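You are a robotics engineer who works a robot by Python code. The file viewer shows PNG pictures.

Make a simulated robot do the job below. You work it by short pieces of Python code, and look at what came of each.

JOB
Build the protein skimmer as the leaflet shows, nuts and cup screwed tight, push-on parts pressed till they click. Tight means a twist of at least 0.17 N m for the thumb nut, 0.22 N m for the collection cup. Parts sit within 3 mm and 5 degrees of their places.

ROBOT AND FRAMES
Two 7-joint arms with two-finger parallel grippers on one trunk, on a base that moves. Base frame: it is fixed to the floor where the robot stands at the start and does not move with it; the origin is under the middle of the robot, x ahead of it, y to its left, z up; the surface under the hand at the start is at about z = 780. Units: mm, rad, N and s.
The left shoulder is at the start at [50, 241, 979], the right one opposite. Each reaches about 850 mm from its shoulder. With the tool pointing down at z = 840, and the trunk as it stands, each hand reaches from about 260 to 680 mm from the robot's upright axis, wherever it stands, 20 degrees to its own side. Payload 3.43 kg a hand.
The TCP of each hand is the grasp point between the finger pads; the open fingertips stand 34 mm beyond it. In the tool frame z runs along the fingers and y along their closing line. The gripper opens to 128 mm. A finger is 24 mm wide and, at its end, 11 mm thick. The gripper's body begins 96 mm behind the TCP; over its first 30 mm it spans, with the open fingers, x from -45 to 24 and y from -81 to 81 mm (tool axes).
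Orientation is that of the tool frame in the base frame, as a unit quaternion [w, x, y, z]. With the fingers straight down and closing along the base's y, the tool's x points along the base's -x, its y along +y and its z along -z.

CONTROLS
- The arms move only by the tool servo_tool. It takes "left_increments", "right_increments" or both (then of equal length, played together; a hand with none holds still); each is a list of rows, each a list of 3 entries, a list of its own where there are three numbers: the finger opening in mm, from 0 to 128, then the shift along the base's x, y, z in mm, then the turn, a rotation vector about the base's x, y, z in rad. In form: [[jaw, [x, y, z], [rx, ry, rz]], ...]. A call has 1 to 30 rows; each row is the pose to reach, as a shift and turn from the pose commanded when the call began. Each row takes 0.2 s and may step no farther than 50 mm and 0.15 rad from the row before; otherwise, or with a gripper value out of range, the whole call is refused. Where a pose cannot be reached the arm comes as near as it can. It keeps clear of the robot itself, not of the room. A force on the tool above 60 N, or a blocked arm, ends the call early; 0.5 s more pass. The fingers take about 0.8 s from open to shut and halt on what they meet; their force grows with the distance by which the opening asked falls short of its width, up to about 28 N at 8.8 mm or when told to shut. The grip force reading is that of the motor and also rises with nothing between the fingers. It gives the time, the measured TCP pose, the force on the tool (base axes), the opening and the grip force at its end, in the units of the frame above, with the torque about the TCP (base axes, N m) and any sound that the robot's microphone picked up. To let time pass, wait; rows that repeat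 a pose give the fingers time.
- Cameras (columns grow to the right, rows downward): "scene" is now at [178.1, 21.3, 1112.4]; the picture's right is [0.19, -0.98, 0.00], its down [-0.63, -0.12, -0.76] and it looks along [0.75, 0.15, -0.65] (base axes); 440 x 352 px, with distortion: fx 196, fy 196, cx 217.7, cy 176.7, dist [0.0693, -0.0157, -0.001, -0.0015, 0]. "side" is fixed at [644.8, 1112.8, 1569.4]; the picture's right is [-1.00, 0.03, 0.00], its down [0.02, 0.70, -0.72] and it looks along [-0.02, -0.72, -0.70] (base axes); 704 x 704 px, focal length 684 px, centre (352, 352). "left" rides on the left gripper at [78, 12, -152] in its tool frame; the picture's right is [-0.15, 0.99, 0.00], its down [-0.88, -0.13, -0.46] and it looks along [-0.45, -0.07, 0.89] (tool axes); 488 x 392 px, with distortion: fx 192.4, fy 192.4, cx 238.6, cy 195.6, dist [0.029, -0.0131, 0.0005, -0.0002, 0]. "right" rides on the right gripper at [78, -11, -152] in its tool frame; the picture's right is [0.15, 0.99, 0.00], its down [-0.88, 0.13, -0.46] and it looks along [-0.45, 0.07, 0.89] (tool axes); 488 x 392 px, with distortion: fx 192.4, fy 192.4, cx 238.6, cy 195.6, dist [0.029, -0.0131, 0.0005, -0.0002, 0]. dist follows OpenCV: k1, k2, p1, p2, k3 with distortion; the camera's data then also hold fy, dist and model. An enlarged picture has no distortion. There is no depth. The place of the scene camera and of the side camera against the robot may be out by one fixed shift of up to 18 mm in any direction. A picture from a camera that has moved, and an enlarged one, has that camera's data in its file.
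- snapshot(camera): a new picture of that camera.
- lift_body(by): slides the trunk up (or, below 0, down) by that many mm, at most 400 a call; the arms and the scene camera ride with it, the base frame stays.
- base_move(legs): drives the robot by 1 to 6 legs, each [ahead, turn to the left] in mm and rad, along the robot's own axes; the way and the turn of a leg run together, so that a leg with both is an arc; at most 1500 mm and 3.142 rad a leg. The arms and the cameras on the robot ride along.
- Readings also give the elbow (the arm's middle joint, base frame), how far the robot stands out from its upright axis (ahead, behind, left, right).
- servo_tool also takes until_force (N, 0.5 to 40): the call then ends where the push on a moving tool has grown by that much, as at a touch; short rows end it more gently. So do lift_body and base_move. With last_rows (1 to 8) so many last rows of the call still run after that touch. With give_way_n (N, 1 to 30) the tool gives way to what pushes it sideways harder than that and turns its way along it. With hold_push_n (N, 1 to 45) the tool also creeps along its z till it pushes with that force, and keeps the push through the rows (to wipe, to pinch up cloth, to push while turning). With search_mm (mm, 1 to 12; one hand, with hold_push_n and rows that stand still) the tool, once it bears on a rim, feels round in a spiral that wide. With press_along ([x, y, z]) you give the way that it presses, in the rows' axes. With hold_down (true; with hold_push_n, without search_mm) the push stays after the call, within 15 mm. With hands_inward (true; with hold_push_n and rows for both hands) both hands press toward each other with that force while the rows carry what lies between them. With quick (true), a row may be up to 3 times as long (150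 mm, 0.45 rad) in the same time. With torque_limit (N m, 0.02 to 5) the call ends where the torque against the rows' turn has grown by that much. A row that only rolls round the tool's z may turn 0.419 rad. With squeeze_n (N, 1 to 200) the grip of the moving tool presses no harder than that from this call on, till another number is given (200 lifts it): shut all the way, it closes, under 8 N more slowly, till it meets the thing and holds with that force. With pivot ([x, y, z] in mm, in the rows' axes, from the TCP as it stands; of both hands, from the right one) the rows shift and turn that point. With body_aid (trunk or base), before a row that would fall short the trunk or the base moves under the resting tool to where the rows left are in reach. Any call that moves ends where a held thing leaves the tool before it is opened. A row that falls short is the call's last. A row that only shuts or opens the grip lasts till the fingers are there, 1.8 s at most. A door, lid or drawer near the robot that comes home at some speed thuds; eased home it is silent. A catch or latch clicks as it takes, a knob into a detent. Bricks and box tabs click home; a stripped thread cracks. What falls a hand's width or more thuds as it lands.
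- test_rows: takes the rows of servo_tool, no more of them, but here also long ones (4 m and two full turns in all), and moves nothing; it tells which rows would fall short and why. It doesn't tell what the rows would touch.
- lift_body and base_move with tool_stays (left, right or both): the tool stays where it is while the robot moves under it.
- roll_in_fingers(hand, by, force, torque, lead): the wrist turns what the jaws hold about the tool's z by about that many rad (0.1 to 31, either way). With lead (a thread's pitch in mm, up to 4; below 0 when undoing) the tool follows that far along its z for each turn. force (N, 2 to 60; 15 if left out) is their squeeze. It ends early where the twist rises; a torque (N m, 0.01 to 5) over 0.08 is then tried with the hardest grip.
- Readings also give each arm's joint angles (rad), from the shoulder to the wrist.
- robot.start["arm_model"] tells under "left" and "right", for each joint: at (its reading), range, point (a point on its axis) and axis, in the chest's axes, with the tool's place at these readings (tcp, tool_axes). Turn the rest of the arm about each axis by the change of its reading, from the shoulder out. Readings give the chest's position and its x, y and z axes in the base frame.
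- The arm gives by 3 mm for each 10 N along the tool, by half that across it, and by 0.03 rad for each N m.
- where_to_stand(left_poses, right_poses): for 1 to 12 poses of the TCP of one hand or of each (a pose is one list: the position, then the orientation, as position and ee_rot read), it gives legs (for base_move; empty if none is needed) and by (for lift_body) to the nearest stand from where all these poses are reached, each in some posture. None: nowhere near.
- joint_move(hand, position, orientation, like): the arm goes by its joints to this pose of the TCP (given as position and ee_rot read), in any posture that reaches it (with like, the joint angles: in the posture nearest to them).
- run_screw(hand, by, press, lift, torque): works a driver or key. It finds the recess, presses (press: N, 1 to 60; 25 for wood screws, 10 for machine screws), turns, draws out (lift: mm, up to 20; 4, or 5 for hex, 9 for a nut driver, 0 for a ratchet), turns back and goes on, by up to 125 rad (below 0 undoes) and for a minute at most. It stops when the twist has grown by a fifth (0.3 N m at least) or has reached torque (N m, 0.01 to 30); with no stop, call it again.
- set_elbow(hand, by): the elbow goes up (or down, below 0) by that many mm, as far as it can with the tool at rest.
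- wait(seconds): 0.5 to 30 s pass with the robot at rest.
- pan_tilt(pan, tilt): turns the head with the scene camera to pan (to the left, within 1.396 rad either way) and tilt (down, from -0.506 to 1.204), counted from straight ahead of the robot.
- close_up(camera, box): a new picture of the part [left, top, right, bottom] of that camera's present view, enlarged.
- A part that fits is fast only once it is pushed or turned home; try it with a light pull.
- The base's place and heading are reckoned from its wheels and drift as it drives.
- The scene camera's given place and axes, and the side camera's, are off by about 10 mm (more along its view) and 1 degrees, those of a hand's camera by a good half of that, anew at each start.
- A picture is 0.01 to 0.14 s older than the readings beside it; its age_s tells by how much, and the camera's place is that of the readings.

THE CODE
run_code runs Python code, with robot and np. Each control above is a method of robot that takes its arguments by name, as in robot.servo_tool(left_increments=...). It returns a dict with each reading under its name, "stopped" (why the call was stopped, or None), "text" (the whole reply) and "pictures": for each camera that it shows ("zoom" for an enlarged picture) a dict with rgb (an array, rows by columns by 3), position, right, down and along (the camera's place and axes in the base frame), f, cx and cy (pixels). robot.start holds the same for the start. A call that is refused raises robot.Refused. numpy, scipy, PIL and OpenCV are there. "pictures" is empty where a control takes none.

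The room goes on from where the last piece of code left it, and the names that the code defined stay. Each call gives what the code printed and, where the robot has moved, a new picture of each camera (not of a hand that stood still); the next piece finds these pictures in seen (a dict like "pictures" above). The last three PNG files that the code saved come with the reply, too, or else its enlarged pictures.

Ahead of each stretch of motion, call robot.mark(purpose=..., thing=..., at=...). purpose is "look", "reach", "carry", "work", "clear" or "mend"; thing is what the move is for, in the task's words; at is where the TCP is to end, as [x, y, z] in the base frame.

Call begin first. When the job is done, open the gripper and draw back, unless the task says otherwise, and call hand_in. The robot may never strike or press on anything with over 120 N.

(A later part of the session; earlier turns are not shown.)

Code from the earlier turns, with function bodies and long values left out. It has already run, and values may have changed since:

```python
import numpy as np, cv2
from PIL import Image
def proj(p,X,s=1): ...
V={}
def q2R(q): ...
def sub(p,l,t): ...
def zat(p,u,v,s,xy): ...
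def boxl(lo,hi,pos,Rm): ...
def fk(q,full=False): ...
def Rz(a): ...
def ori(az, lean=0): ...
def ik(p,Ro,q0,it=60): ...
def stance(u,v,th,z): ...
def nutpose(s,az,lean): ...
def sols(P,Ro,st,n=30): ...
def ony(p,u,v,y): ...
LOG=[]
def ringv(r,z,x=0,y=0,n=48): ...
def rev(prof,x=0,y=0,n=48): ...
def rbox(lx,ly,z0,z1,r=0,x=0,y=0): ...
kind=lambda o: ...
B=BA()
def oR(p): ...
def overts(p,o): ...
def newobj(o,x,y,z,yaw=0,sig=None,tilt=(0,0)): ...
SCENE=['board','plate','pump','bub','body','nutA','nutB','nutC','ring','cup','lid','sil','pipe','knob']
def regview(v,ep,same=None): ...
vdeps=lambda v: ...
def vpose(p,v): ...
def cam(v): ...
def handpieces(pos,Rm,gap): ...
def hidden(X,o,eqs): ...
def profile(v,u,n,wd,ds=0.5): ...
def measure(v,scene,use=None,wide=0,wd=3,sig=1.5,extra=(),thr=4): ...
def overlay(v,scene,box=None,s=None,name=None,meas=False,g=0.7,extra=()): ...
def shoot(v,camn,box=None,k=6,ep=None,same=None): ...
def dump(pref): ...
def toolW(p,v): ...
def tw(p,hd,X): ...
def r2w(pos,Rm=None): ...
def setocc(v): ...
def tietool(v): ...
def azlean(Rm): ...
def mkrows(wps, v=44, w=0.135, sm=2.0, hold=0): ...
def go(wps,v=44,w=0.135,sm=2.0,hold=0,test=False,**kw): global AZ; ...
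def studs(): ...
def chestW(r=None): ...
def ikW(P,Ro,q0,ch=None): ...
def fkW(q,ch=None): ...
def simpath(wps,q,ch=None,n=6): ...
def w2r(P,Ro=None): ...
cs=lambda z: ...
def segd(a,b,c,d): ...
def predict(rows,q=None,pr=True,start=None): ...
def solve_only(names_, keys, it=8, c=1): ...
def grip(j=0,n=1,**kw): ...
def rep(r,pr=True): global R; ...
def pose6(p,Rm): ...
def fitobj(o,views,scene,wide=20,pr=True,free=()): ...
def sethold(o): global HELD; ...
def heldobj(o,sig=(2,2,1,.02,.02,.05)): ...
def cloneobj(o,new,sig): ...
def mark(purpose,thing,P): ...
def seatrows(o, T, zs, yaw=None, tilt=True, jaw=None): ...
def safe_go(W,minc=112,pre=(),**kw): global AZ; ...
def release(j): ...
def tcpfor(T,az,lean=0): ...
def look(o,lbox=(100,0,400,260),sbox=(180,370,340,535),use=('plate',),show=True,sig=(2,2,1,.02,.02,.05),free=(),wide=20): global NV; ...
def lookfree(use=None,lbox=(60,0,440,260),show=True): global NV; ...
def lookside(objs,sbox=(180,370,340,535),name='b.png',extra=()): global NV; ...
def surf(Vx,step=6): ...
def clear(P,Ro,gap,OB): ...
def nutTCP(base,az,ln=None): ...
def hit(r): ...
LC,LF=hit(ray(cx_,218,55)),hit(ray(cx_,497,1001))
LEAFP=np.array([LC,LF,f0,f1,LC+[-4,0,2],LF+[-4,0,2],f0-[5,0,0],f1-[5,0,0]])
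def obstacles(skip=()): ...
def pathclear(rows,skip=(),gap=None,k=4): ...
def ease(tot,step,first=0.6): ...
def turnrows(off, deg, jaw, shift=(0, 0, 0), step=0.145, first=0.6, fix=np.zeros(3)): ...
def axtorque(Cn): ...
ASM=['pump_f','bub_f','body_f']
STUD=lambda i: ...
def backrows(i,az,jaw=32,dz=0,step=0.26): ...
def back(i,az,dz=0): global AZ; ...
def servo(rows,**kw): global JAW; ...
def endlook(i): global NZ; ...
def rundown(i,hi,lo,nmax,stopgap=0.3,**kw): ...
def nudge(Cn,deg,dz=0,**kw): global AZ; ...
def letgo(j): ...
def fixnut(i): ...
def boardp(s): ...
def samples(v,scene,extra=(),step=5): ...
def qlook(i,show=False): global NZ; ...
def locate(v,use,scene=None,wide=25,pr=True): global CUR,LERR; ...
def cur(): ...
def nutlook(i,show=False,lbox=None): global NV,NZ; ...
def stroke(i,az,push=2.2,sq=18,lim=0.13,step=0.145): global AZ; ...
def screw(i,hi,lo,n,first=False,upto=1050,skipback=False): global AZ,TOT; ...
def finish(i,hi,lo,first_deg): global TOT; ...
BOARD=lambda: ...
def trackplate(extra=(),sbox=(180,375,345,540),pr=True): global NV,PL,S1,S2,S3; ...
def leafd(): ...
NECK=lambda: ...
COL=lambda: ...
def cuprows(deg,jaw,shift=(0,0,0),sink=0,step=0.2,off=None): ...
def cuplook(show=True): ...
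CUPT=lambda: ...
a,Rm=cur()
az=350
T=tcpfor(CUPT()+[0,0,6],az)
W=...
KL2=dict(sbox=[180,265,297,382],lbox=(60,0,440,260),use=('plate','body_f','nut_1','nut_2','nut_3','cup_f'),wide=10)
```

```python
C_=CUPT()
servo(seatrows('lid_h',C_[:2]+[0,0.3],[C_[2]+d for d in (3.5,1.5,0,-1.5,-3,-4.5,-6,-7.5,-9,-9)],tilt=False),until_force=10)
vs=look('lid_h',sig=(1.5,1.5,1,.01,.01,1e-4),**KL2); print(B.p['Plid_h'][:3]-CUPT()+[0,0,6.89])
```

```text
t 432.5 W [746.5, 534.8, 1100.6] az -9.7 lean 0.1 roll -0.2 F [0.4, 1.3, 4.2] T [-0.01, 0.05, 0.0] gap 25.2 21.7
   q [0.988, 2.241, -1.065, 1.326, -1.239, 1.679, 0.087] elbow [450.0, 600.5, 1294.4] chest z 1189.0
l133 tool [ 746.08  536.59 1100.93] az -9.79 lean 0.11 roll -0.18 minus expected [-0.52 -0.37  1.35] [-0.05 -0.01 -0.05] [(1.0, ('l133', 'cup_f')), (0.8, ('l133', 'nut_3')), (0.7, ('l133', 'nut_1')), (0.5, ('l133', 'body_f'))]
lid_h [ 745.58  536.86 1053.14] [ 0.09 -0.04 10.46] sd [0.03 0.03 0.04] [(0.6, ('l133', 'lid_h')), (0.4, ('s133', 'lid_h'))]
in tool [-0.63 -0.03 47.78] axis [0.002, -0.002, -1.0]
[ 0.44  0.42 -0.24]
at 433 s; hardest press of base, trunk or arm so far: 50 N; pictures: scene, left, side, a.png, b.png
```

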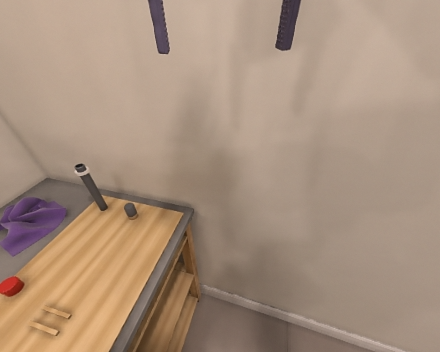

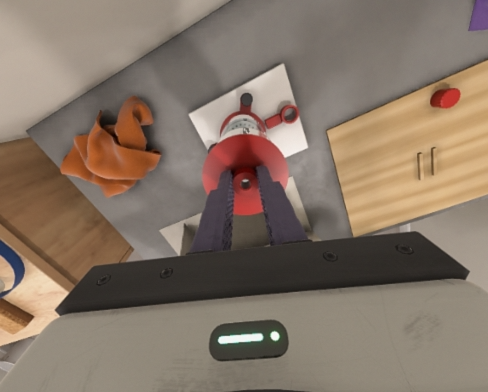

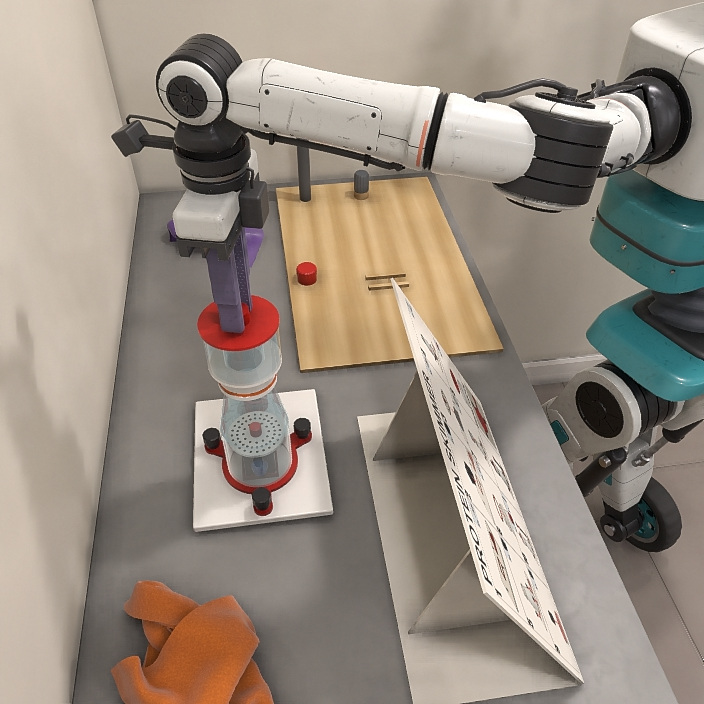

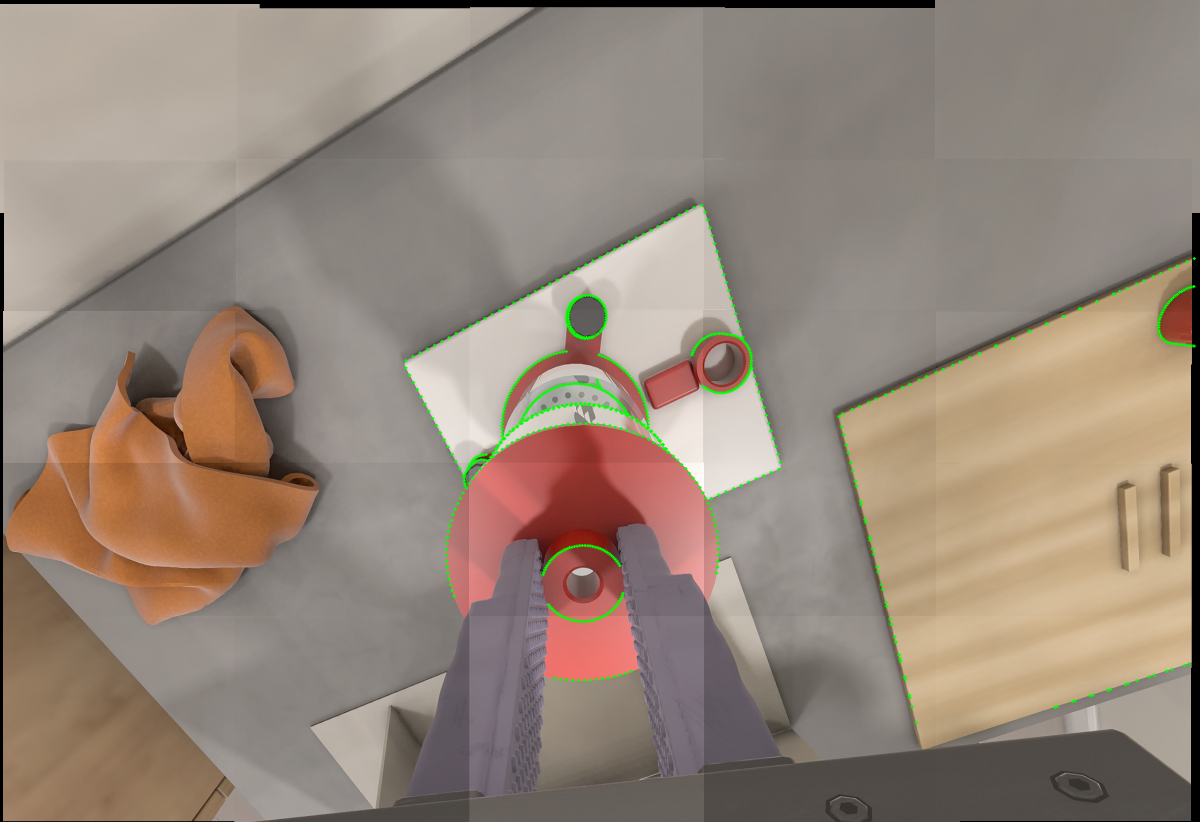

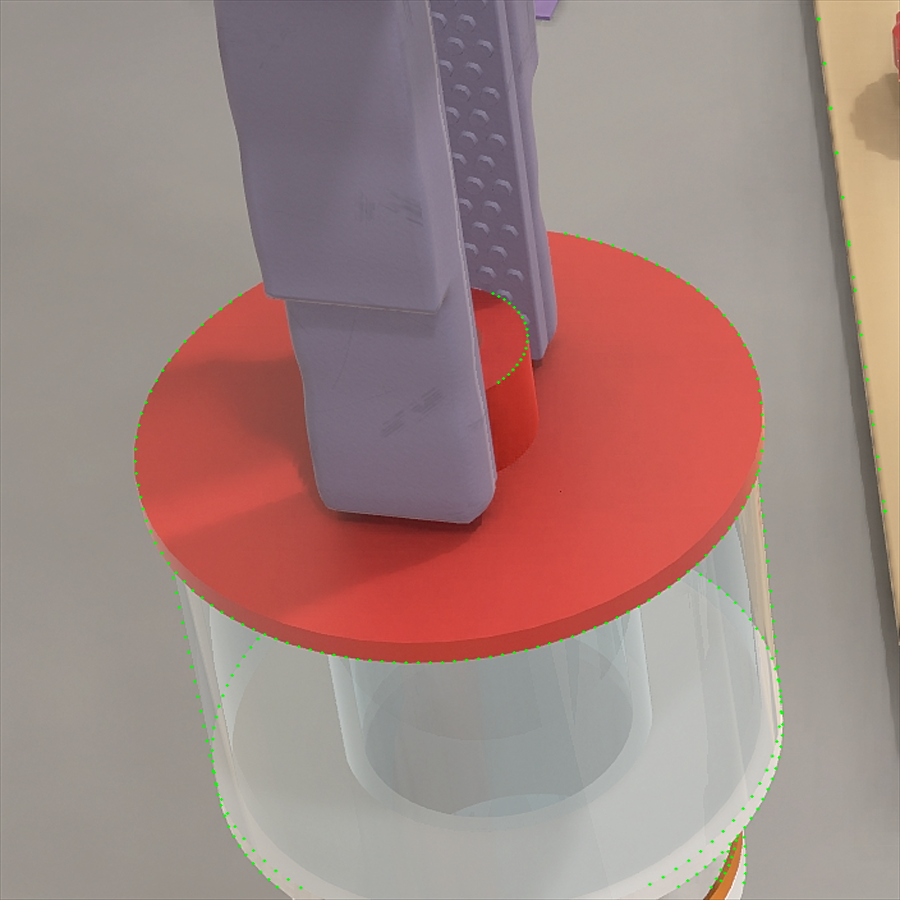

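```python
mark('work','lid',cur()[0]-[0,0,0.5])
servo([[0,[0,0.2,-2],[0,0,0]],[0,[0,0.3,-4],[0,0,0]],[0,[0,0.3,-6.5],[0,0,0]],[0,[0,0.3,-6.5],[0,0,0]]])
vs=look('lid_h',sig=(1.5,1.5,1,.01,.01,1e-4),show=False,**KL2); print(B.p['Plid_h'][:3]-CUPT()+[0,0,6.89])
overlay(vs[1],SCENE+['lid_h'],name='b.png',s=0.8)
```

```text
t 433.4 W [746.3, 534.8, 1100.1] az -9.6 lean 0.6 roll -0.3 F [1.5, 0.1, 14.5] T [0.01, -0.03, -0.04] gap 25.3 21.7
   q [0.993, 2.244, -1.072, 1.333, -1.239, 1.669, 0.089] elbow [450.4, 601.6, 1296.8] chest z 1191.1
l134 tool [ 745.76  536.66 1100.39] az -9.69 lean 0.63 roll -0.25 minus expected [-0.17  0.84  0.35] [-0.04 -0.07 -0.07] [(0.8, ('l134', 'cup_f')), (0.7, ('l134', 'nut_3')), (0.7, ('l134', 'nut_1')), (0.5, ('l134', 'body_f'))]
lid_h [ 745.57  536.91 1053.16] [ 0.09 -0.03 10.55] sd [0.03 0.03 0.04] [(0.6, ('l134', 'lid_h')), (0.4, ('s134', 'lid_h'))]
in tool [-0.75 -0.01 47.22] axis [0.011, -0.003, -1.0]
[ 0.44  0.46 -0.22]
at 433 s; hardest press of base, trunk or arm so far: 50 N; pictures: scene, side, b.png
```

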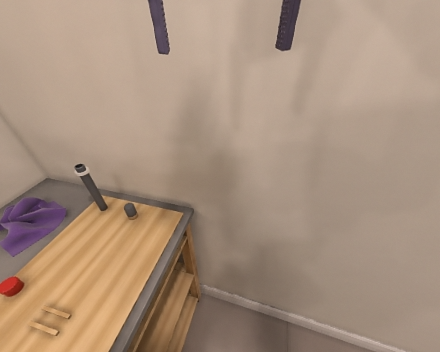

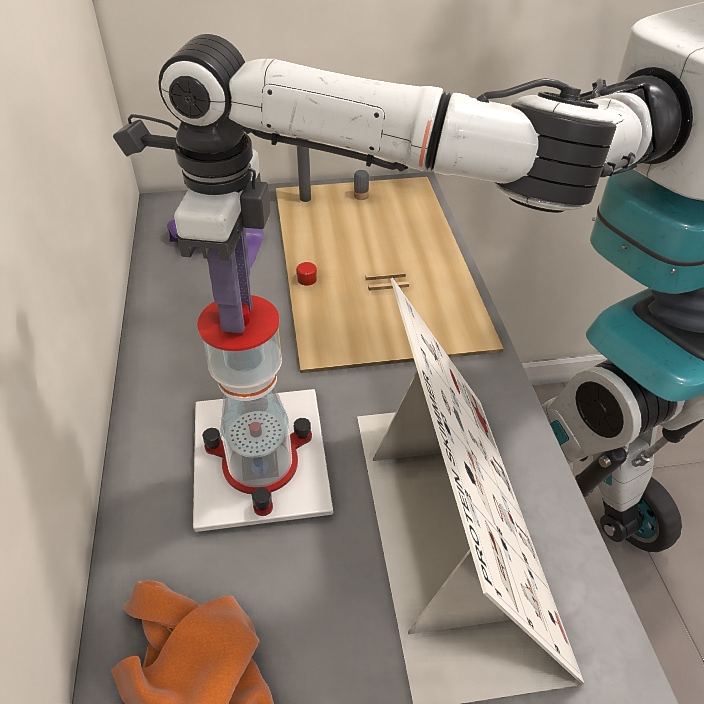

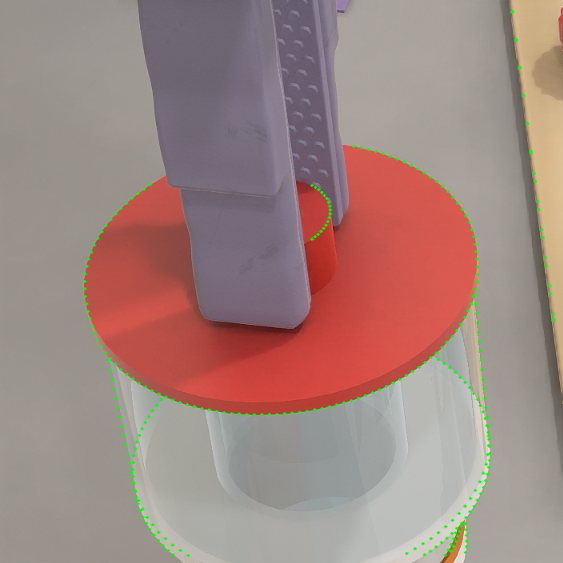

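```python
import os
print(os.getcwd(), [f for f in os.listdir('.') if not f[0].isdigit()][:50])
print([(v,V[v]['cam'],V[v]['rgb'].shape) for v in V if V[v]['rgb'].size>10 and not (v[1:].isdigit() and int(v[1:])>20)])
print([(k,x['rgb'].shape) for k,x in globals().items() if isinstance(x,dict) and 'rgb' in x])
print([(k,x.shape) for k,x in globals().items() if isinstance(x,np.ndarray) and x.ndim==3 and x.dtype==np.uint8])
print(LEAFP)
```

```text
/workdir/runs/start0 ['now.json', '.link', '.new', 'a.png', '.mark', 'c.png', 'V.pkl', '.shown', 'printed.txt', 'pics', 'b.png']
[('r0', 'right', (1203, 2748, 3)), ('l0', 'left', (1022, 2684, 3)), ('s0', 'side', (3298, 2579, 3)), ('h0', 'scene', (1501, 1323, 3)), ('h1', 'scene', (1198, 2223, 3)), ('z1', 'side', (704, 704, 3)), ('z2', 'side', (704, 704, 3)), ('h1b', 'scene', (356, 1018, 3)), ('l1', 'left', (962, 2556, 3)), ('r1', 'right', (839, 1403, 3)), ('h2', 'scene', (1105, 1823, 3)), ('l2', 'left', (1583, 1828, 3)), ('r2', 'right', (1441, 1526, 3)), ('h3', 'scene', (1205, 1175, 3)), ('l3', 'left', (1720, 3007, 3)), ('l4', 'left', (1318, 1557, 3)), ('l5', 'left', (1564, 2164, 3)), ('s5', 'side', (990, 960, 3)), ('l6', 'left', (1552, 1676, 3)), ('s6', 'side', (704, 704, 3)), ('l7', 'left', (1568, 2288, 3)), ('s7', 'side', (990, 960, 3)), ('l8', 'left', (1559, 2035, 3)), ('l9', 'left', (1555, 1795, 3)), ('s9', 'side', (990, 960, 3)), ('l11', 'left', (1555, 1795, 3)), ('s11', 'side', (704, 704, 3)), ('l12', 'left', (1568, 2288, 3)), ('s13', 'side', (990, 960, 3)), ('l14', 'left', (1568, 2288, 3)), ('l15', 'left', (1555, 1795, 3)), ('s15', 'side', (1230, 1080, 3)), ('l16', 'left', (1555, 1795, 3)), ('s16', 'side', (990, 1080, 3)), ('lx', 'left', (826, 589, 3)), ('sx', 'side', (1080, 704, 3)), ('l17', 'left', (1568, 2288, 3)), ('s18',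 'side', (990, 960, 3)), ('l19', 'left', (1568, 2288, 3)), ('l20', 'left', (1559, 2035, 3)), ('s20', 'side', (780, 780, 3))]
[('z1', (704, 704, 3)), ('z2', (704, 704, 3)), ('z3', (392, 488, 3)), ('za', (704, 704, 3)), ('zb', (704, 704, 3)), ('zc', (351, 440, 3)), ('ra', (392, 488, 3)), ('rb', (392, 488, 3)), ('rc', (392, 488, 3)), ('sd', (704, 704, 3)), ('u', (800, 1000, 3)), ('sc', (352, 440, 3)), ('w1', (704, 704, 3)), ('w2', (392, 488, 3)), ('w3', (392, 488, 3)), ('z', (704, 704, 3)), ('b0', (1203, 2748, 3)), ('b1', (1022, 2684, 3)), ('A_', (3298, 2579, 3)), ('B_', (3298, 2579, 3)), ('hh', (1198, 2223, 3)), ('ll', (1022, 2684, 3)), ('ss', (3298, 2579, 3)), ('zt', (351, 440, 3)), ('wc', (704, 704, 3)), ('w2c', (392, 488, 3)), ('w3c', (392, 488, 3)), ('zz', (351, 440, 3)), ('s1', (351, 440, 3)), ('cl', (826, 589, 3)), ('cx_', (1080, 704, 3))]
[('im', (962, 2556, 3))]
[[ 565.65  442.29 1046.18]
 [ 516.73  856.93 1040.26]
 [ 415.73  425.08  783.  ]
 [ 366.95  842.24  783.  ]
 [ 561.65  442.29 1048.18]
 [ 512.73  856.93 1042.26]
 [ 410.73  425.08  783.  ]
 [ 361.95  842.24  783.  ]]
at 433 s; hardest press of base, trunk or arm so far: 50 N; pictures: none, as the robot has not moved
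```

```python
def rect(v,s=3.2,m=10):
    P0,P1,P2=LEAFP[1],LEAFP[0],LEAFP[3]; ex=(P1-P0); Lx=np.linalg.norm(ex); ex/=Lx; ey=P2-P0; Ly=np.linalg.norm(ey); ey/=Ly
    u,w=np.meshgrid(np.arange(-m,Lx+m,1/s),np.arange(-m,Ly+m,1/s)); X=P0+u[...,None]*ex+w[...,None]*ey
    uv=proj(cam(v),X.reshape(-1,3)).reshape(*u.shape,2).astype(np.float32)
    return cv2.remap(V[v]['rgb'],uv[...,0],uv[...,1],cv2.INTER_CUBIC)
Image.fromarray(rect('h0')).save('a.png'); Image.fromarray(rect('l0')).save('b.png')
```

```text
at 433 s; hardest press of base, trunk or arm so far: 50 N; pictures: a.png, b.png
```

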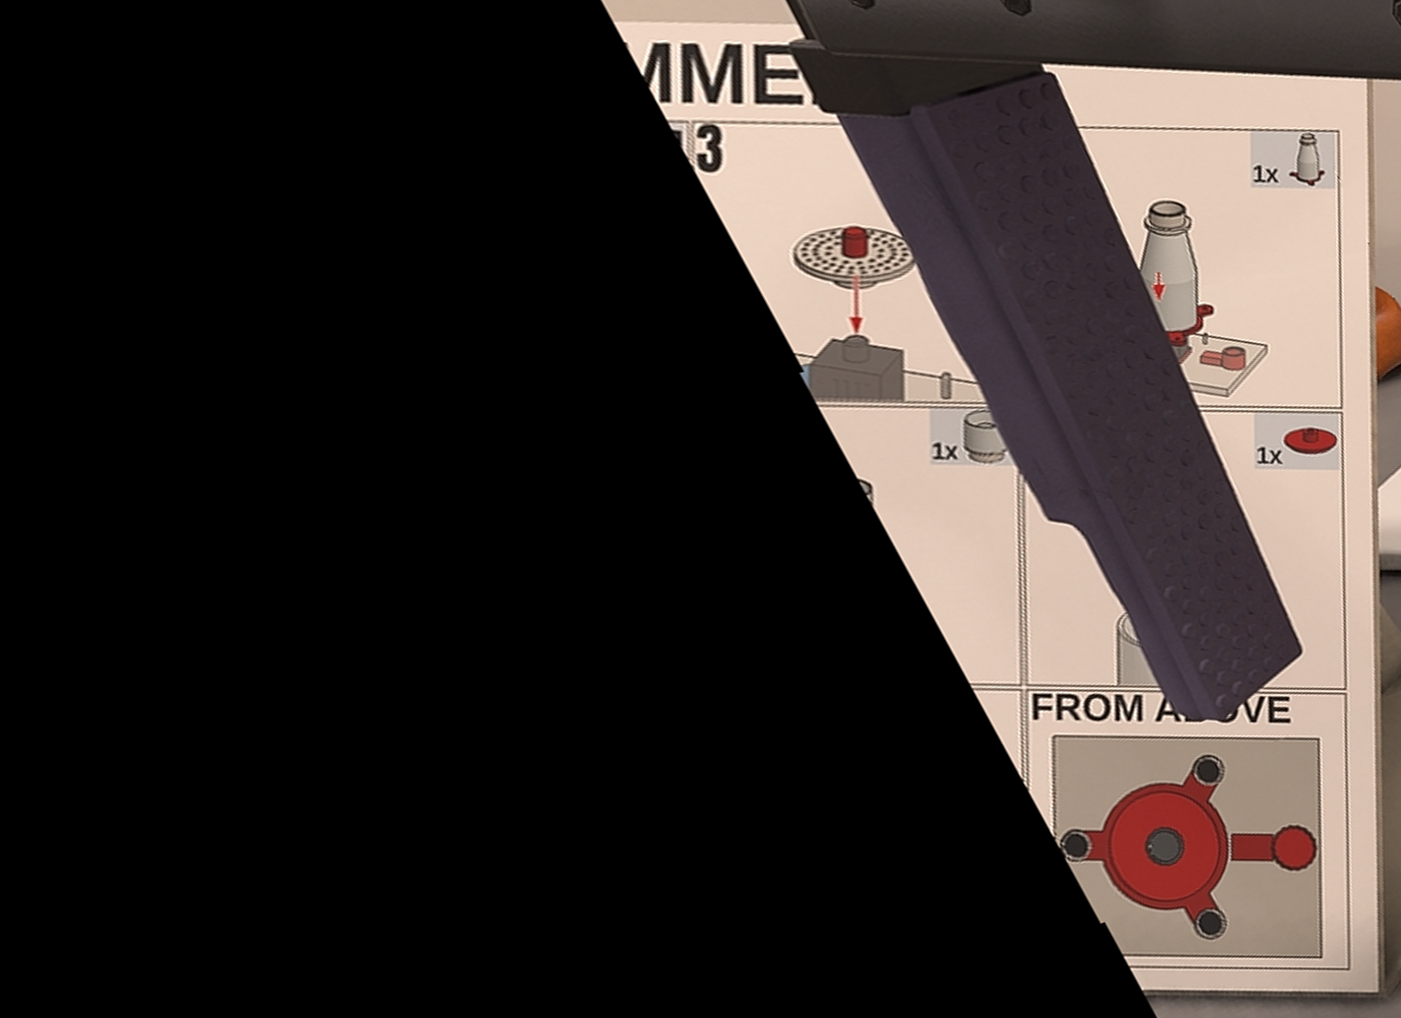

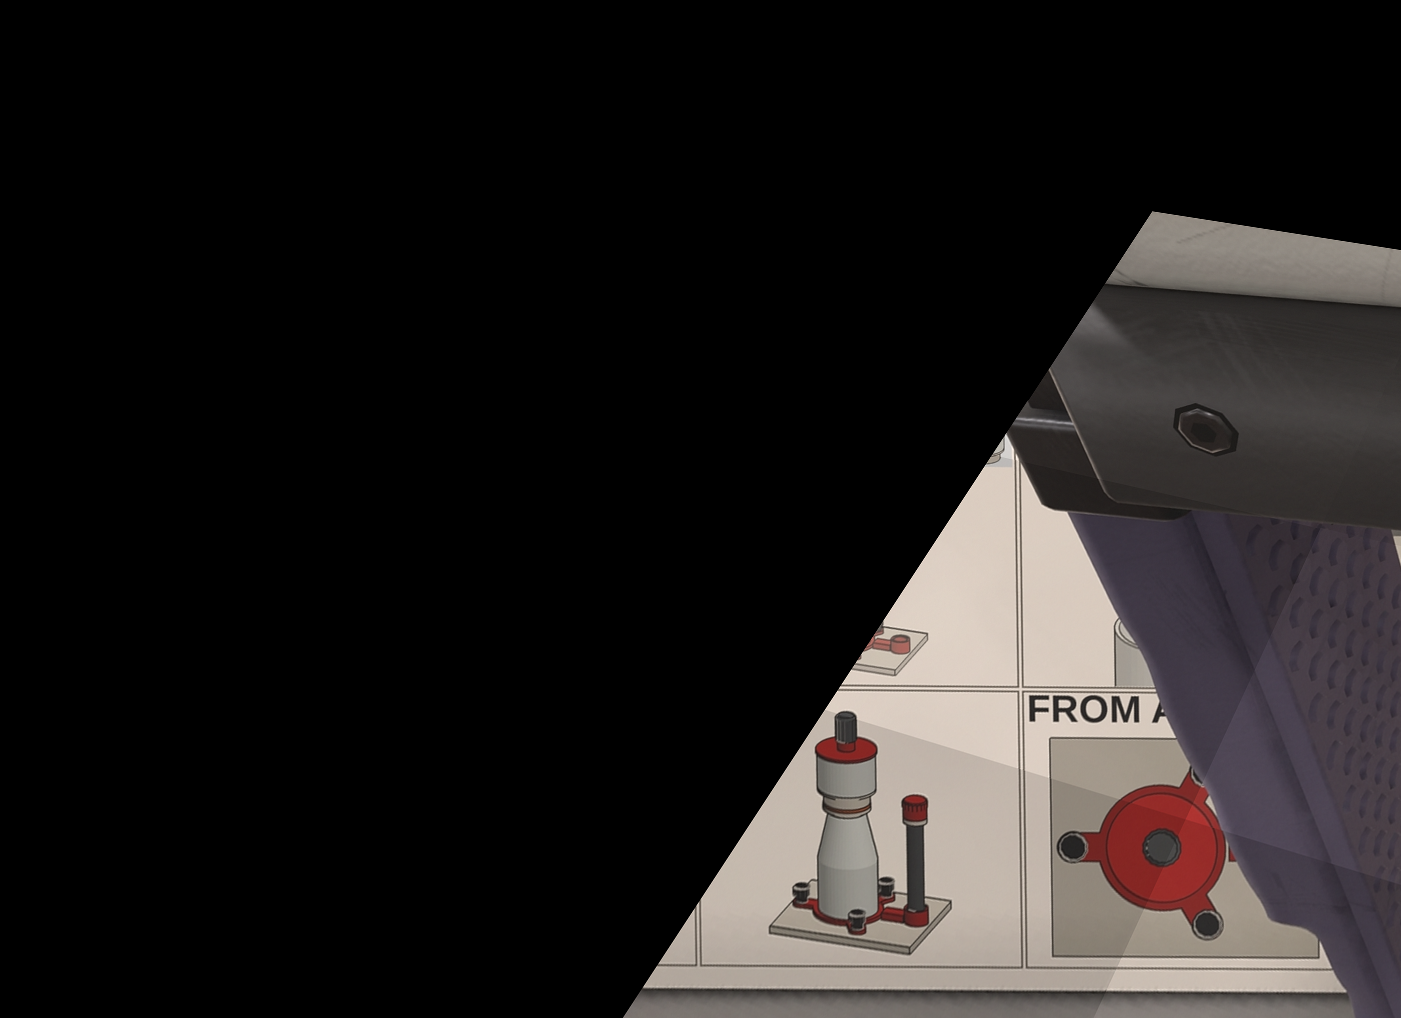

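```python
k=[i for i,r in enumerate(LOG) if 'heard' in r['text']]; print(k,[[l for l in LOG[i]['text'].split('\n') if 'heard' in l] for i in k])
for r in LOG[k[0]-8:k[0]+4]:
    p,Rm=r2w(r['left_position'],q2R(r['left_ee_rot']))
    print(r['t'],p.round(1),fkW(r['left_joint angles'])[0].round(1),r['left_ft_force'],r['left_finger_gap'],r['stopped'],'heard' in r['text'])
print(B.p['Pbub_f'],B.p['Ppump_f'],B.p['Sbub'],B.p['Spump'])
```

```text
[18] [['heard: snap']]
46.7 [747.  533.5 847.5] [745.2 531.7 847.5] [-2.1, 0.7, 3.7] 41.4 None False
48.3 [746.9 533.5 847.4] [746.2 531.6 846.1] [-0.2, 0.8, 22.9] 41.4 None False
49.0 [746.8 533.5 847.5] [744.8 531.5 848.7] [1.4, -0.9, 1.7] 41.4 None False
50.2 [746.5 533.7 847.8] [744.6 531.6 848.8] [0.0, 0.5, -0.3] 57.7 None False
54.6 [480.3  47.5 877.5] [478.5  45.3 878.7] [1.1, 0.9, -0.7] 41.6 None False
55.9 [481.8  48.1 843.9] [478.9  46.9 845.1] [0.3, -0.1, 0.2] 32.6 None False
56.9 [481.9  48.2 843.9] [479.3  47.1 845.1] [-0.6, -0.6, -0.7] 14.6 None False
61.6 [746.3 534.6 921.4] [746.2 531.9 922.6] [0.0, 0.0, -0.5] 14.6 None False
63.9 [745.5 535.  898.3] [744.9 533.4 898.9] [0.7, -0.1, 6.9] 14.6 None True
64.7 [745.2 535.6 897.4] [743.3 532.5 898.5] [0.0, -0.1, -0.1] 33.5 None False
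68.0 [ 490.8  203.1 1036.6] [ 488.5  201.3 1036.8] [0.3, 0.4, 0.1] 83.8 None False
69.3 [ 492.5  198.4 1005. ] [ 491.   198.1 1006.5] [0.3, 0.4, 1.0] 72.7 None False
[744.91 536.65 842.98  -0.    -0.     0.21] [745.02 536.72 795.08   0.    -0.     1.66] [38.03 14.73 18.71  7.89 33.43] [47.25 41.24 48.06  4.24  7.71 61.14]
at 433 s; hardest press of base, trunk or arm so far: 50 N; pictures: none, as the robot has not moved
```

```python
servo([[0,[0.2,0,-3],[0,0,0]],[0,[0.3,0,-6],[0,0,0]],[0,[0.3,0,-7.5],[0,0,0]],[0,[0.3,0,-7.5],[0,0,0]]])
vs=look('lid_h',sig=(1.5,1.5,1,.01,.01,1e-4),show=False,**KL2); print(B.p['Plid_h'][:3]-CUPT()+[0,0,6.89])
overlay(vs[1],SCENE+['lid_h'],name='b.png',s=0.8)
```

```text
t 434.3 W [747.2, 534.9, 1098.2] az -9.5 lean 0.7 roll -0.2 F [3.0, 2.0, 26.9] T [-0.1, 0.11, -0.01] gap 25.3 22.0
   q [0.995, 2.243, -1.08, 1.333, -1.239, 1.662, 0.089] elbow [452.8, 602.5, 1294.7] chest z 1190.1
l135 tool [ 745.66  536.69 1098.42] az -9.55 lean 0.69 roll -0.12 minus expected [-0.97 -0.41  0.67] [-0.04 -0.01 -0.04] [(0.9, ('l135', 'cup_f')), (0.6, ('l135', 'nut_1')), (0.6, ('l135', 'nut_3')), (0.5, ('l135', 'body_f'))]
lid_h [ 745.54  536.89 1053.05] [ 0.1  -0.03 10.69] sd [0.03 0.03 0.04] [(0.6, ('l135', 'lid_h')), (0.4, ('s135', 'lid_h'))]
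in tool [-0.7  -0.09 45.37] axis [0.012, -0.0, -1.0]
[ 0.41  0.45 -0.33]
at 434 s; hardest press of base, trunk or arm so far: 50 N; pictures: scene, side, b.png
```

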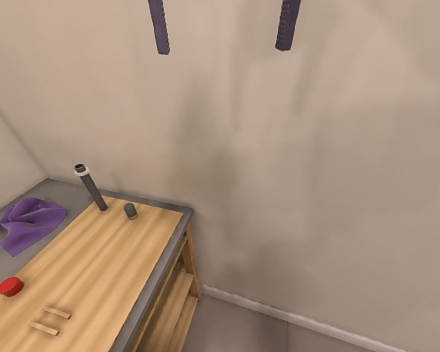

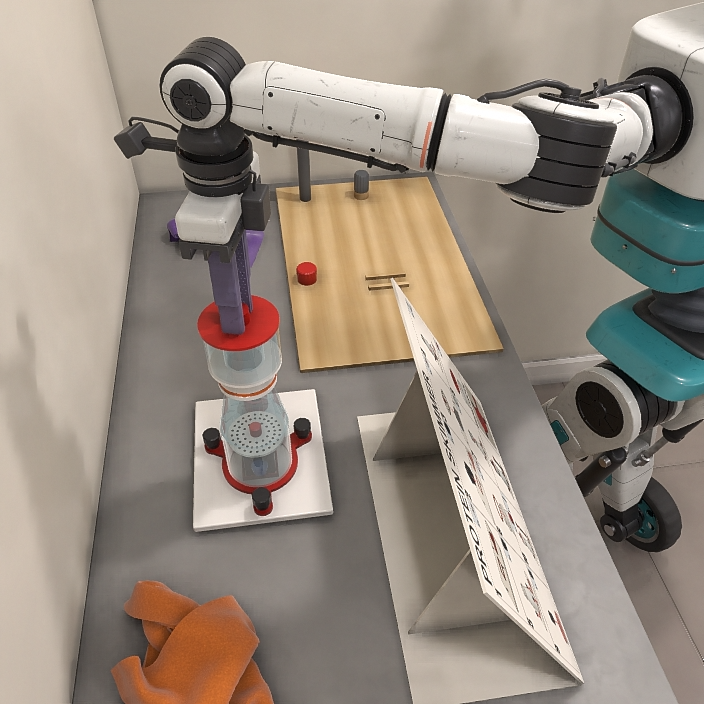

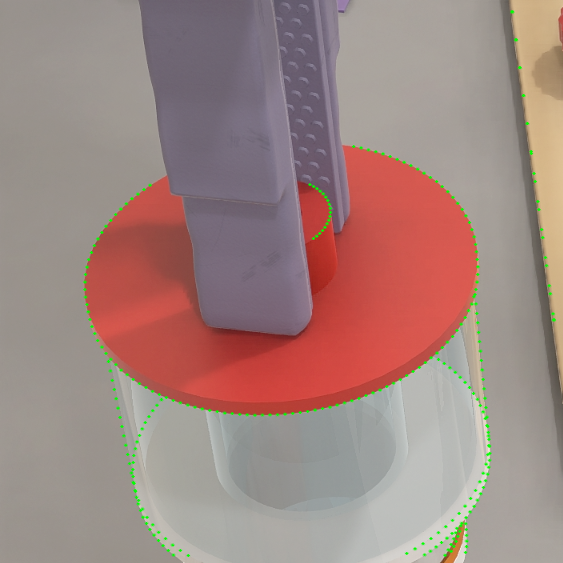

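```python
OB=obstacles(()); 
for o,eq,lo,hi in OB:
    if 'wall' in o: print(o,lo,hi,[ (round(float((eq[:,:3]@np.r_[B.p['P'+n][:2],900]+eq[:,3]).max()),1)) for n in ('sil','pipe')])
Ps=B.p['Psil']; Pp=B.p['Ppipe']; print(Ps,Pp)
for az in (0,20,35,45,55):
    for ln in (0,-8):
        Ro=ori(az,ln); P=Ps[:3]+[0,0,38]-Ro@np.array([0,0,16]); print(az,ln,P,clear(P,Ro,44,OB)[:5])
```

```text
wall [-456.39 -488.2     0.  ] [1541.06 -147.52 2000.  ] [93.7, 88.5]
[ 575.21 -169.14  788.7    -0.     -0.      0.  ] [ 695.3  -159.72  788.72   -0.     -0.      0.  ]
0 0 [ 575.21 -169.14  842.7 ] [(('f', 'sil'), 6.3), (('cam', 'pipe'), 15.8), (('f', 'board'), 20.5), (('palm', 'wall'), 28.1), (('wj', 'wall'), 37.8)]
0 -8 [ 577.43 -169.14  842.54] [(('cam', 'pipe'), -6.1), (('f', 'sil'), 6.2), (('brk', 'pipe'), 13.6), (('f', 'board'), 19.1), (('palm', 'wall'), 25.5)]
20 0 [ 575.21 -169.14  842.7 ] [(('f', 'sil'), 6.3), (('cam', 'pipe'), 16.6), (('f', 'board'), 20.5), (('palm', 'wall'), 26.7), (('brk', 'pipe'), 36.9)]
20 -8 [ 577.3  -168.38  842.54] [(('cam', 'pipe'), -5.0), (('f', 'sil'), 6.3), (('brk', 'pipe'), 13.7), (('f', 'board'), 19.1), (('palm', 'wall'), 30.2)]
35 0 [ 575.21 -169.14  842.7 ] [(('f', 'sil'), 6.3), (('f', 'board'), 20.5), (('cam', 'pipe'), 22.0), (('palm', 'wall'), 26.3), (('wj', 'wall'), 37.4)]
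35 -8 [ 577.03 -167.86  842.54] [(('f', 'sil'), 6.3), (('cam', 'pipe'), 15.8), (('f', 'board'), 19.1), (('brk', 'pipe'), 26.5), (('palm', 'wall'), 33.8)]
45 0 [ 575.21 -169.14  842.7 ] [(('f', 'sil'), 6.3), (('f', 'board'), 20.5), (('palm', 'wall'), 28.7), (('cam', 'pipe'), 31.6), (('wj', 'wall'), 38.0)]
45 -8 [ 576.78 -167.56  842.54] [(('f', 'sil'), 6.2), (('f', 'board'), 19.1), (('palm', 'pipe'), 29.5), (('cam', 'pipe'), 34.6), (('palm', 'wall'), 38.4)]
55 0 [ 575.21 -169.14  842.7 ] [(('f', 'sil'), 6.3), (('f', 'board'), 20.5), (('palm', 'wall'), 33.0), (('wj', 'wall'), 38.6), (('palm', 'pipe'), 41.6)]
55 -8 [ 576.48 -167.31  842.54] [(('f', 'sil'), 6.3), (('f', 'board'), 19.1), (('palm', 'pipe'), 24.5), (('palm', 'wall'), 44.8), (('cam', 'pipe'), 51.1)]
at 434 s; hardest press of base, trunk or arm so far: 50 N; pictures: none, as the robot has not moved
```

```python
mark('clear','lid',cur()[0]+[0,0,35])
servo([[0,[0.3,0.2,7],[0,0,0]],[40,[0.5,0.3,12.5],[0,0,0]],[40,[0.5,0.3,12.5],[0,0,0]]])
cloneobj('lid_h','lid_f',[1,1,.05,1e-3,1e-3,1e-4]); SCENE.append('lid_f'); ASM.append('lid_f')
a,Rm=cur()
for az,ln in ((410,-6),):
    Ro=ori(az,ln); G=Ps[:3]+[0,0,38]-Ro@np.array([0,0,16])
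    W=[(a+[0,0,24],None,None,None,0.5),(a+[-10,-40,36],353,0,None),([700,390,1122],360,-1,46),([645,190,1062],375,-3,46),([585,-40,990],400,ln,46),(G+[0,12,70],az,ln,46,0.8),(G+[0,0,42],az,ln,46,0.4)]
    rows=mkrows(W,hold=1)[0]; print(len(rows)); q=predict(rows); pathclear(rows,k=8); print(robot.test_rows(left_increments=rows)['text'])
    W2=W+[(G,az,ln,46)]; print(robot.test_rows(left_increments=mkrows(W2)[0])['text'])
```

```text
t 435.4 W [746.5, 533.7, 1099.2] az -10.0 lean 0.0 roll 0.1 F [-0.3, 1.1, 1.4] T [0.0, 0.0, -0.02] gap 39.9 0.0
   q [0.986, 2.241, -1.072, 1.332, -1.236, 1.67, 0.086] elbow [451.6, 600.7, 1297.9] chest z 1189.9
24
2 [ 737.  497. 1129.] [ 0.92  2.25 -0.93  1.4  -1.2   1.73  0.24] 0.2 [ 455.  585. 1311.] 273
5 [ 697.  374. 1117.] [ 0.8   2.2  -0.76  1.7  -1.12  1.67  0.78] 0.0 [ 474.  567. 1320.] 272
8 [ 663.  252. 1081.] [ 0.51  1.99 -0.42  1.84 -1.15  1.6   1.32] 0.0 [ 532.  519. 1304.] 245
11 [ 630.  131. 1044.] [-0.29  2.04  0.24  1.8  -1.08  1.39  1.74] 0.0 [ 571.  424. 1323.] 251
14 [ 599.    9. 1006.] [-0.74  2.37  0.47  1.6  -0.88  1.13  2.01] 0.0 [ 567.  297. 1347.] 285
17 [587. -92. 962.] [-1.12  2.54  0.78  1.28 -0.95  1.14  2.24] 10.3 [ 565.  211. 1292.] 287
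20 [ 669. -132. 1005.] [-1.12  2.54  0.74  1.02 -0.82  1.06  2.25] 166.4 [ 565.  211. 1291.] 287
23 [ 680. -135. 1006.] [-1.12  2.54  0.72  1.   -0.79  1.03  2.24] 189.6 [ 565.  211. 1291.] 287
predicted q [-1.12  2.54  0.72  1.   -0.79  1.03  2.24] elbow(robot frame) [ 570.  222. 1290.] nearest to leaflet (230, 9, array([ 555.,  494., 1290.]))
gaps [(('f', 'lid_f'), (3.3, 1)), (('f', 'cup_f'), (9.3, 0)), (('f', 'sil'), (11.6, 22)), (('palm', 'pipe'), (32.1, 20)), (('palm', 'wall'), (38.7, 22)), (('wj', 'wall'), (56.0, 22)), (('f', 'wall'), (57.1, 22)), (('box', 'wall'), (58.8, 22))]
every row is in reach
every row is in reach
at 435 s; hardest press of base, trunk or arm so far: 50 N; pictures: scene, left, side
```

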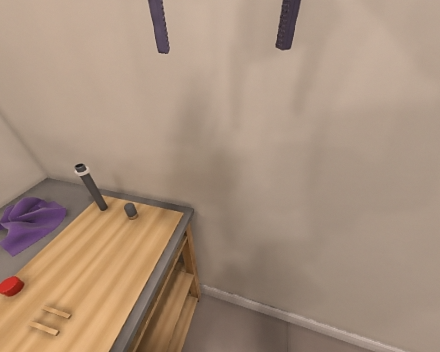

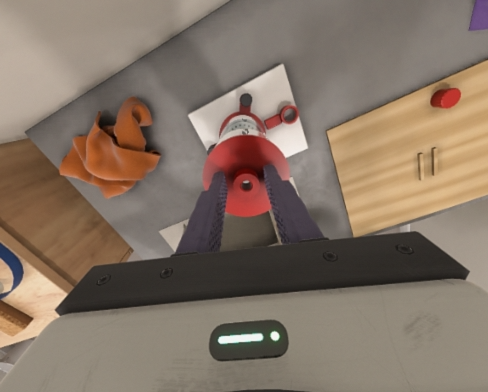

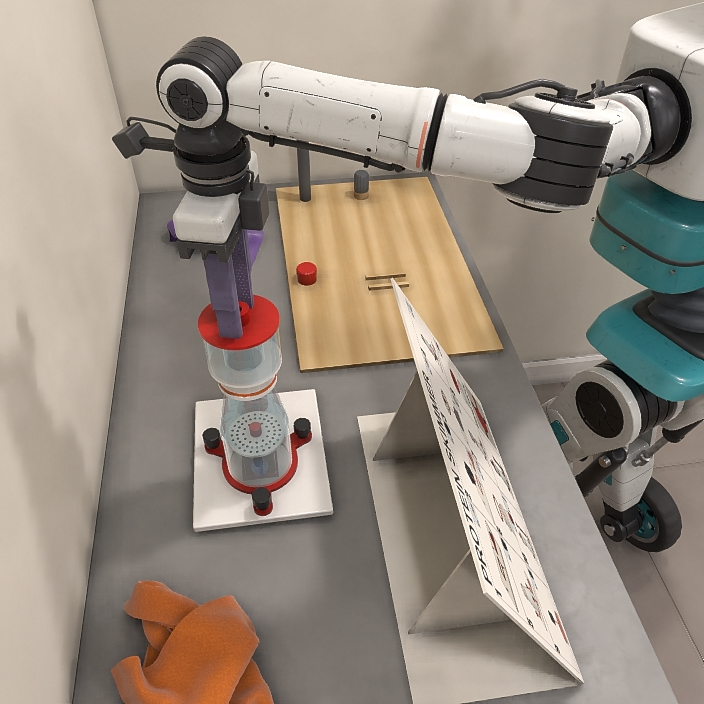

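```python
def tryW(W,q=None):
    rows=mkrows(W,hold=1)[0]; print(len(rows),end=' '); qq=predict(rows,q=q,pr=False); print('   ',robot.test_rows(left_increments=rows)['text'][:200]); return rows
for mid in ([([700,390,1085],360,-1,46),([660,220,1010],375,-3,46),([590,-40,960],400,ln,46)],
            [([680,390,1100],360,-1,46),([600,200,1050],375,-3,46),([570,-40,980],400,ln,46)],
            [([740,390,1100],360,-1,46),([720,200,1050],375,-3,46),([610,-30,990],400,ln,46)],
            [([760,390,1100],360,-1,46),([770,200,1030],375,-3,46),([610,-20,990],400,ln,46)],
            [([760,390,1070],360,-1,46),([770,220,980],375,-3,46),([610,-20,970],400,ln,46)]):
    W=[(a+[0,0,30],None,None,None,0.5),(a+[-5,-40,40],353,0,None)]+mid+[(G+[0,12,70],az,ln,46,0.8),(G+[0,0,42],az,ln,46,0.4)]
    tryW(W)
for r in LOG:
    if r['t']>380 and r['left_finger_gap']>0: 
        pass
prev=None
for r in LOG:
    p,Rm=r2w(r['left_position'],q2R(r['left_ee_rot']))
    if prev is not None and np.linalg.norm(p-prev[0])>100: print(r['t'],prev[0].round(),prev[1],'->',p.round(),r['left_joint angles'],r['left_elbow'][2])
    prev=(p,r['left_joint angles'][:3])
```

```text
25 predicted q [ 1.18  0.31 -0.81  0.8  -2.2   1.65  2.23] elbow(robot frame) [ 517.  146. 1089.] nearest to leaflet (89, 12, array([ 597.,  417., 1126.]))
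    every row is in reach
25 predicted q [-1.12  2.54  0.72  1.   -0.79  1.03  2.24] elbow(robot frame) [ 570.  222. 1290.] nearest to leaflet (212, 11, array([ 573.,  474., 1268.]))
    every row is in reach
25 predicted q [-1.12  2.54  0.72  1.   -0.79  1.03  2.24] elbow(robot frame) [ 570.  222. 1290.] nearest to leaflet (191, 9, array([ 577.,  478., 1243.]))
    every row is in reach
26 predicted q [-1.12  2.54  0.72  1.   -0.79  1.03  2.24] elbow(robot frame) [ 570.  222. 1290.] nearest to leaflet (193, 8, array([ 571.,  490., 1244.]))
    every row is in reach
26 predicted q [ 1.17  0.31 -0.79  0.8  -2.22  1.66  2.22] elbow(robot frame) [ 516.  146. 1087.] nearest to leaflet (93, 12, array([ 600.,  403., 1124.]))
    every row is in reach
15.9 [ 343.  266. 1211.] [-0.187, 2.354, 0.677] -> [-150.  587. 1212.] [-0.187, 2.356, 0.679, 1.873, -0.721, 1.641, -2.452] 1408.1
24.6 [-150.  587. 1212.] [-0.187, 2.356, 0.679] -> [ 464.  115. 1211.] [-0.188, 2.356, 0.679, 1.873, -0.721, 1.641, -2.45] 1408.9
31.2 [ 474.   99. 1211.] [-0.188, 2.356, 0.679] -> [ 648.   30. 1040.] [0.295, 1.246, -0.014, 1.58, -1.126, 1.302, -2.588] 1100.6
35.8 [ 648.   30. 1040.] [0.707, 1.485, -0.672] -> [ 494. -191.  903.] [1.347, 0.241, -1.248, 0.866, -1.909, 1.632, -2.396] 1131.0
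44.3 [ 491. -193.  841.] [1.262, 0.206, -1.288] -> [746. 534. 865.] [1.201, 2.091, -1.784, 1.415, -1.286, 1.079, -1.15] 1235.6
54.6 [747. 534. 848.] [1.23, 2.059, -1.848] -> [480.  47. 878.] [0.972, 0.981, -1.114, 2.033, -1.873, 1.66, 0.321] 1092.8
61.6 [482.  48. 844.] [0.911, 0.977, -1.15] -> [746. 535. 921.] [1.178, 2.152, -1.609, 1.442, -1.309, 1.241, -1.18] 1248.8
68.0 [745. 536. 897.] [1.196, 2.136, -1.689] -> [ 491.  203. 1037.] [0.841, 1.599, -0.489, 2.443, -1.288, 1.778, 0.997] 1204.5
75.2 [ 492.  198. 1005.] [0.771, 1.613, -0.56] -> [ 747.  532. 1088.] [1.058, 2.213, -1.094, 1.339, -1.288, 1.689, -1.168] 1282.6
85.6 [ 748.  531. 1010.] [1.152, 2.21, -1.34] -> [ 630. -126.  867.] [1.257, 0.513, -1.236, 0.972, -2.032, 1.524, -1.834] 1109.9
93.6 [ 634. -130.  831.] [1.215, 0.473, -1.251] -> [685. 481. 861.] [1.089, 2.145, -1.709, 1.834, -1.578, 1.054, -0.984] 1255.9
190.9 [681. 485. 841.] [0.967, 2.171, -1.756] -> [619. 316. 860.] [0.88, 1.857, -1.361, 2.049, -1.581, 1.215, 0.223] 1236.7
197.3 [621. 312. 832.] [0.843, 1.803, -1.405] -> [824. 506. 860.] [0.798, 1.665, -1.522, 0.721, -0.899, 1.297, 0.356] 1197.7
284.5 [816. 500. 843.] [0.538, 1.709, -1.299] -> [ 434. -147.  861.] [1.22, 0.436, -1.307, 1.288, -1.803, 1.494, 2.302] 1097.8
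292.6 [ 435. -143.  832.] [1.175, 0.438, -1.323] -> [ 720.  658. 1034.] [1.379, 2.386, -1.381, 1.21, -1.347, 1.578, 2.272] 1238.5
295.7 [ 719.  658. 1034.] [1.093, 2.414, -1.501] -> [733. 614. 862.] [1.279, 2.232, -1.936, 1.306, -1.093, 0.956, 2.421] 1237.4
385.3 [743. 612. 843.] [1.588, 2.07, -2.037] -> [642. 231. 852.] [0.885, 1.665, -1.283, 1.958, -1.665, 1.183, 1.562] 1201.7
392.0 [643. 229. 824.] [0.843, 1.627, -1.316] -> [ 746.  536. 1035.] [1.201, 2.213, -1.278, 1.412, -1.351, 1.592, 0.468] 1258.4
401.8 [ 746.  534. 1005.] [1.216, 2.204, -1.368] -> [489. -64. 913.] [1.183, 0.674, -1.161, 1.628, -1.869, 1.738, 2.623] 1100.7
410.0 [494. -62. 852.] [1.086, 0.67, -1.203] -> [ 747.  534. 1064.] [1.072, 2.229, -1.18, 1.381, -1.272, 1.609, 2.637] 1281.0
422.4 [ 746.  535. 1039.] [1.288, 2.185, -1.267] -> [625. -27. 861.] [0.99, 0.784, -0.927, 1.361, -2.009, 1.679, 1.131] 1072.8
430.3 [630. -24. 838.] [0.955, 0.78, -0.937] -> [ 745.  538. 1113.] [0.969, 2.244, -1.025, 1.306, -1.236, 1.712, 0.079] 1301.5
at 435 s; hardest press of base, trunk or arm so far: 50 N; pictures: scene, side
```

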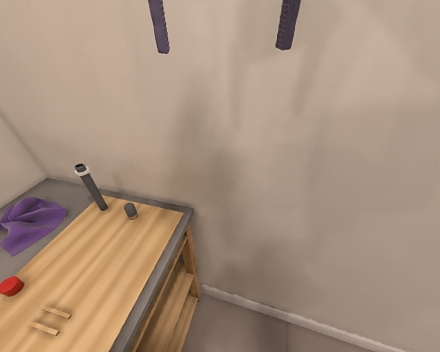

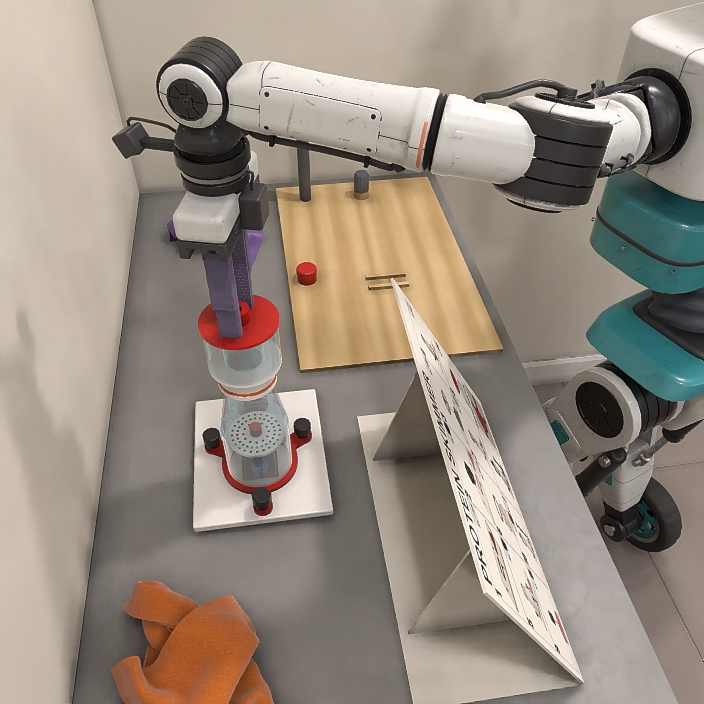

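```python
D=np.array([0,0,35.]); LC0,LF0=LC.copy(),LF.copy(); LC=LC0-D; LF=LF0-D
try:
  for az,ln in ((410,-6),(420,-8)):
    Ro=ori(az,ln); G=Ps[:3]+[0,0,38]-Ro@np.array([0,0,16])
    for mid in ([([705,400,1105],360,-1,46),([660,220,1035],375,-3,46),([590,-40,990],400,ln,46)],
                [([715,420,1095],360,-1,46),([680,300,1030],370,-2,46),([640,140,1045],385,-4,46),([590,-40,1000],400,ln,46)],
                [([720,430,1085],360,-1,46),([690,330,1010],370,-2,46),([640,140,1045],385,-4,46),([590,-40,1000],400,ln,46)]):
        W=[(a+[-5,-40,40],353,0,None)]+mid+[(G+[0,12,70],az,ln,46,0.8),(G,az,ln,46,0.8)]
        W=[(np.array(w[0])-D,)+tuple(w[1:]) for w in W]
        tryW(W)
finally: LC,LF=LC0,LF0
```

```text
24 predicted q [ 1.12  0.27 -0.88  0.63 -2.18  1.47  2.16] elbow(robot frame) [ 502.  141. 1070.] nearest to leaflet (125, 11, array([ 600.,  396., 1121.]))
    every row is in reach
24 predicted q [ 1.13  0.27 -0.92  0.63 -2.14  1.45  2.16] elbow(robot frame) [ 504.  142. 1072.] nearest to leaflet (136, 11, array([ 603.,  392., 1131.]))
    every row is in reach
24 predicted q [ 1.14  0.28 -0.96  0.63 -2.1   1.44  2.17] elbow(robot frame) [ 506.  142. 1075.] nearest to leaflet (142, 11, array([ 603.,  402., 1143.]))
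    every row is in reach
24 predicted q [ 1.08  0.31 -0.85  0.73 -2.18  1.45  2.36] elbow(robot frame) [ 509.  155. 1060.] nearest to leaflet (125, 11, array([ 600.,  397., 1122.]))
    every row is in reach
24 predicted q [ 1.09  0.32 -0.89  0.73 -2.15  1.44  2.36] elbow(robot frame) [ 511.  155. 1063.] nearest to leaflet (136, 11, array([ 603.,  392., 1132.]))
    every row is in reach
24 predicted q [ 1.1   0.33 -0.94  0.73 -2.11  1.43  2.37] elbow(robot frame) [ 514.  156. 1066.] nearest to leaflet (142, 11, array([ 603.,  403., 1143.]))
    every row is in reach
at 435 s; hardest press of base, trunk or arm so far: 50 N; pictures: scene, side
```

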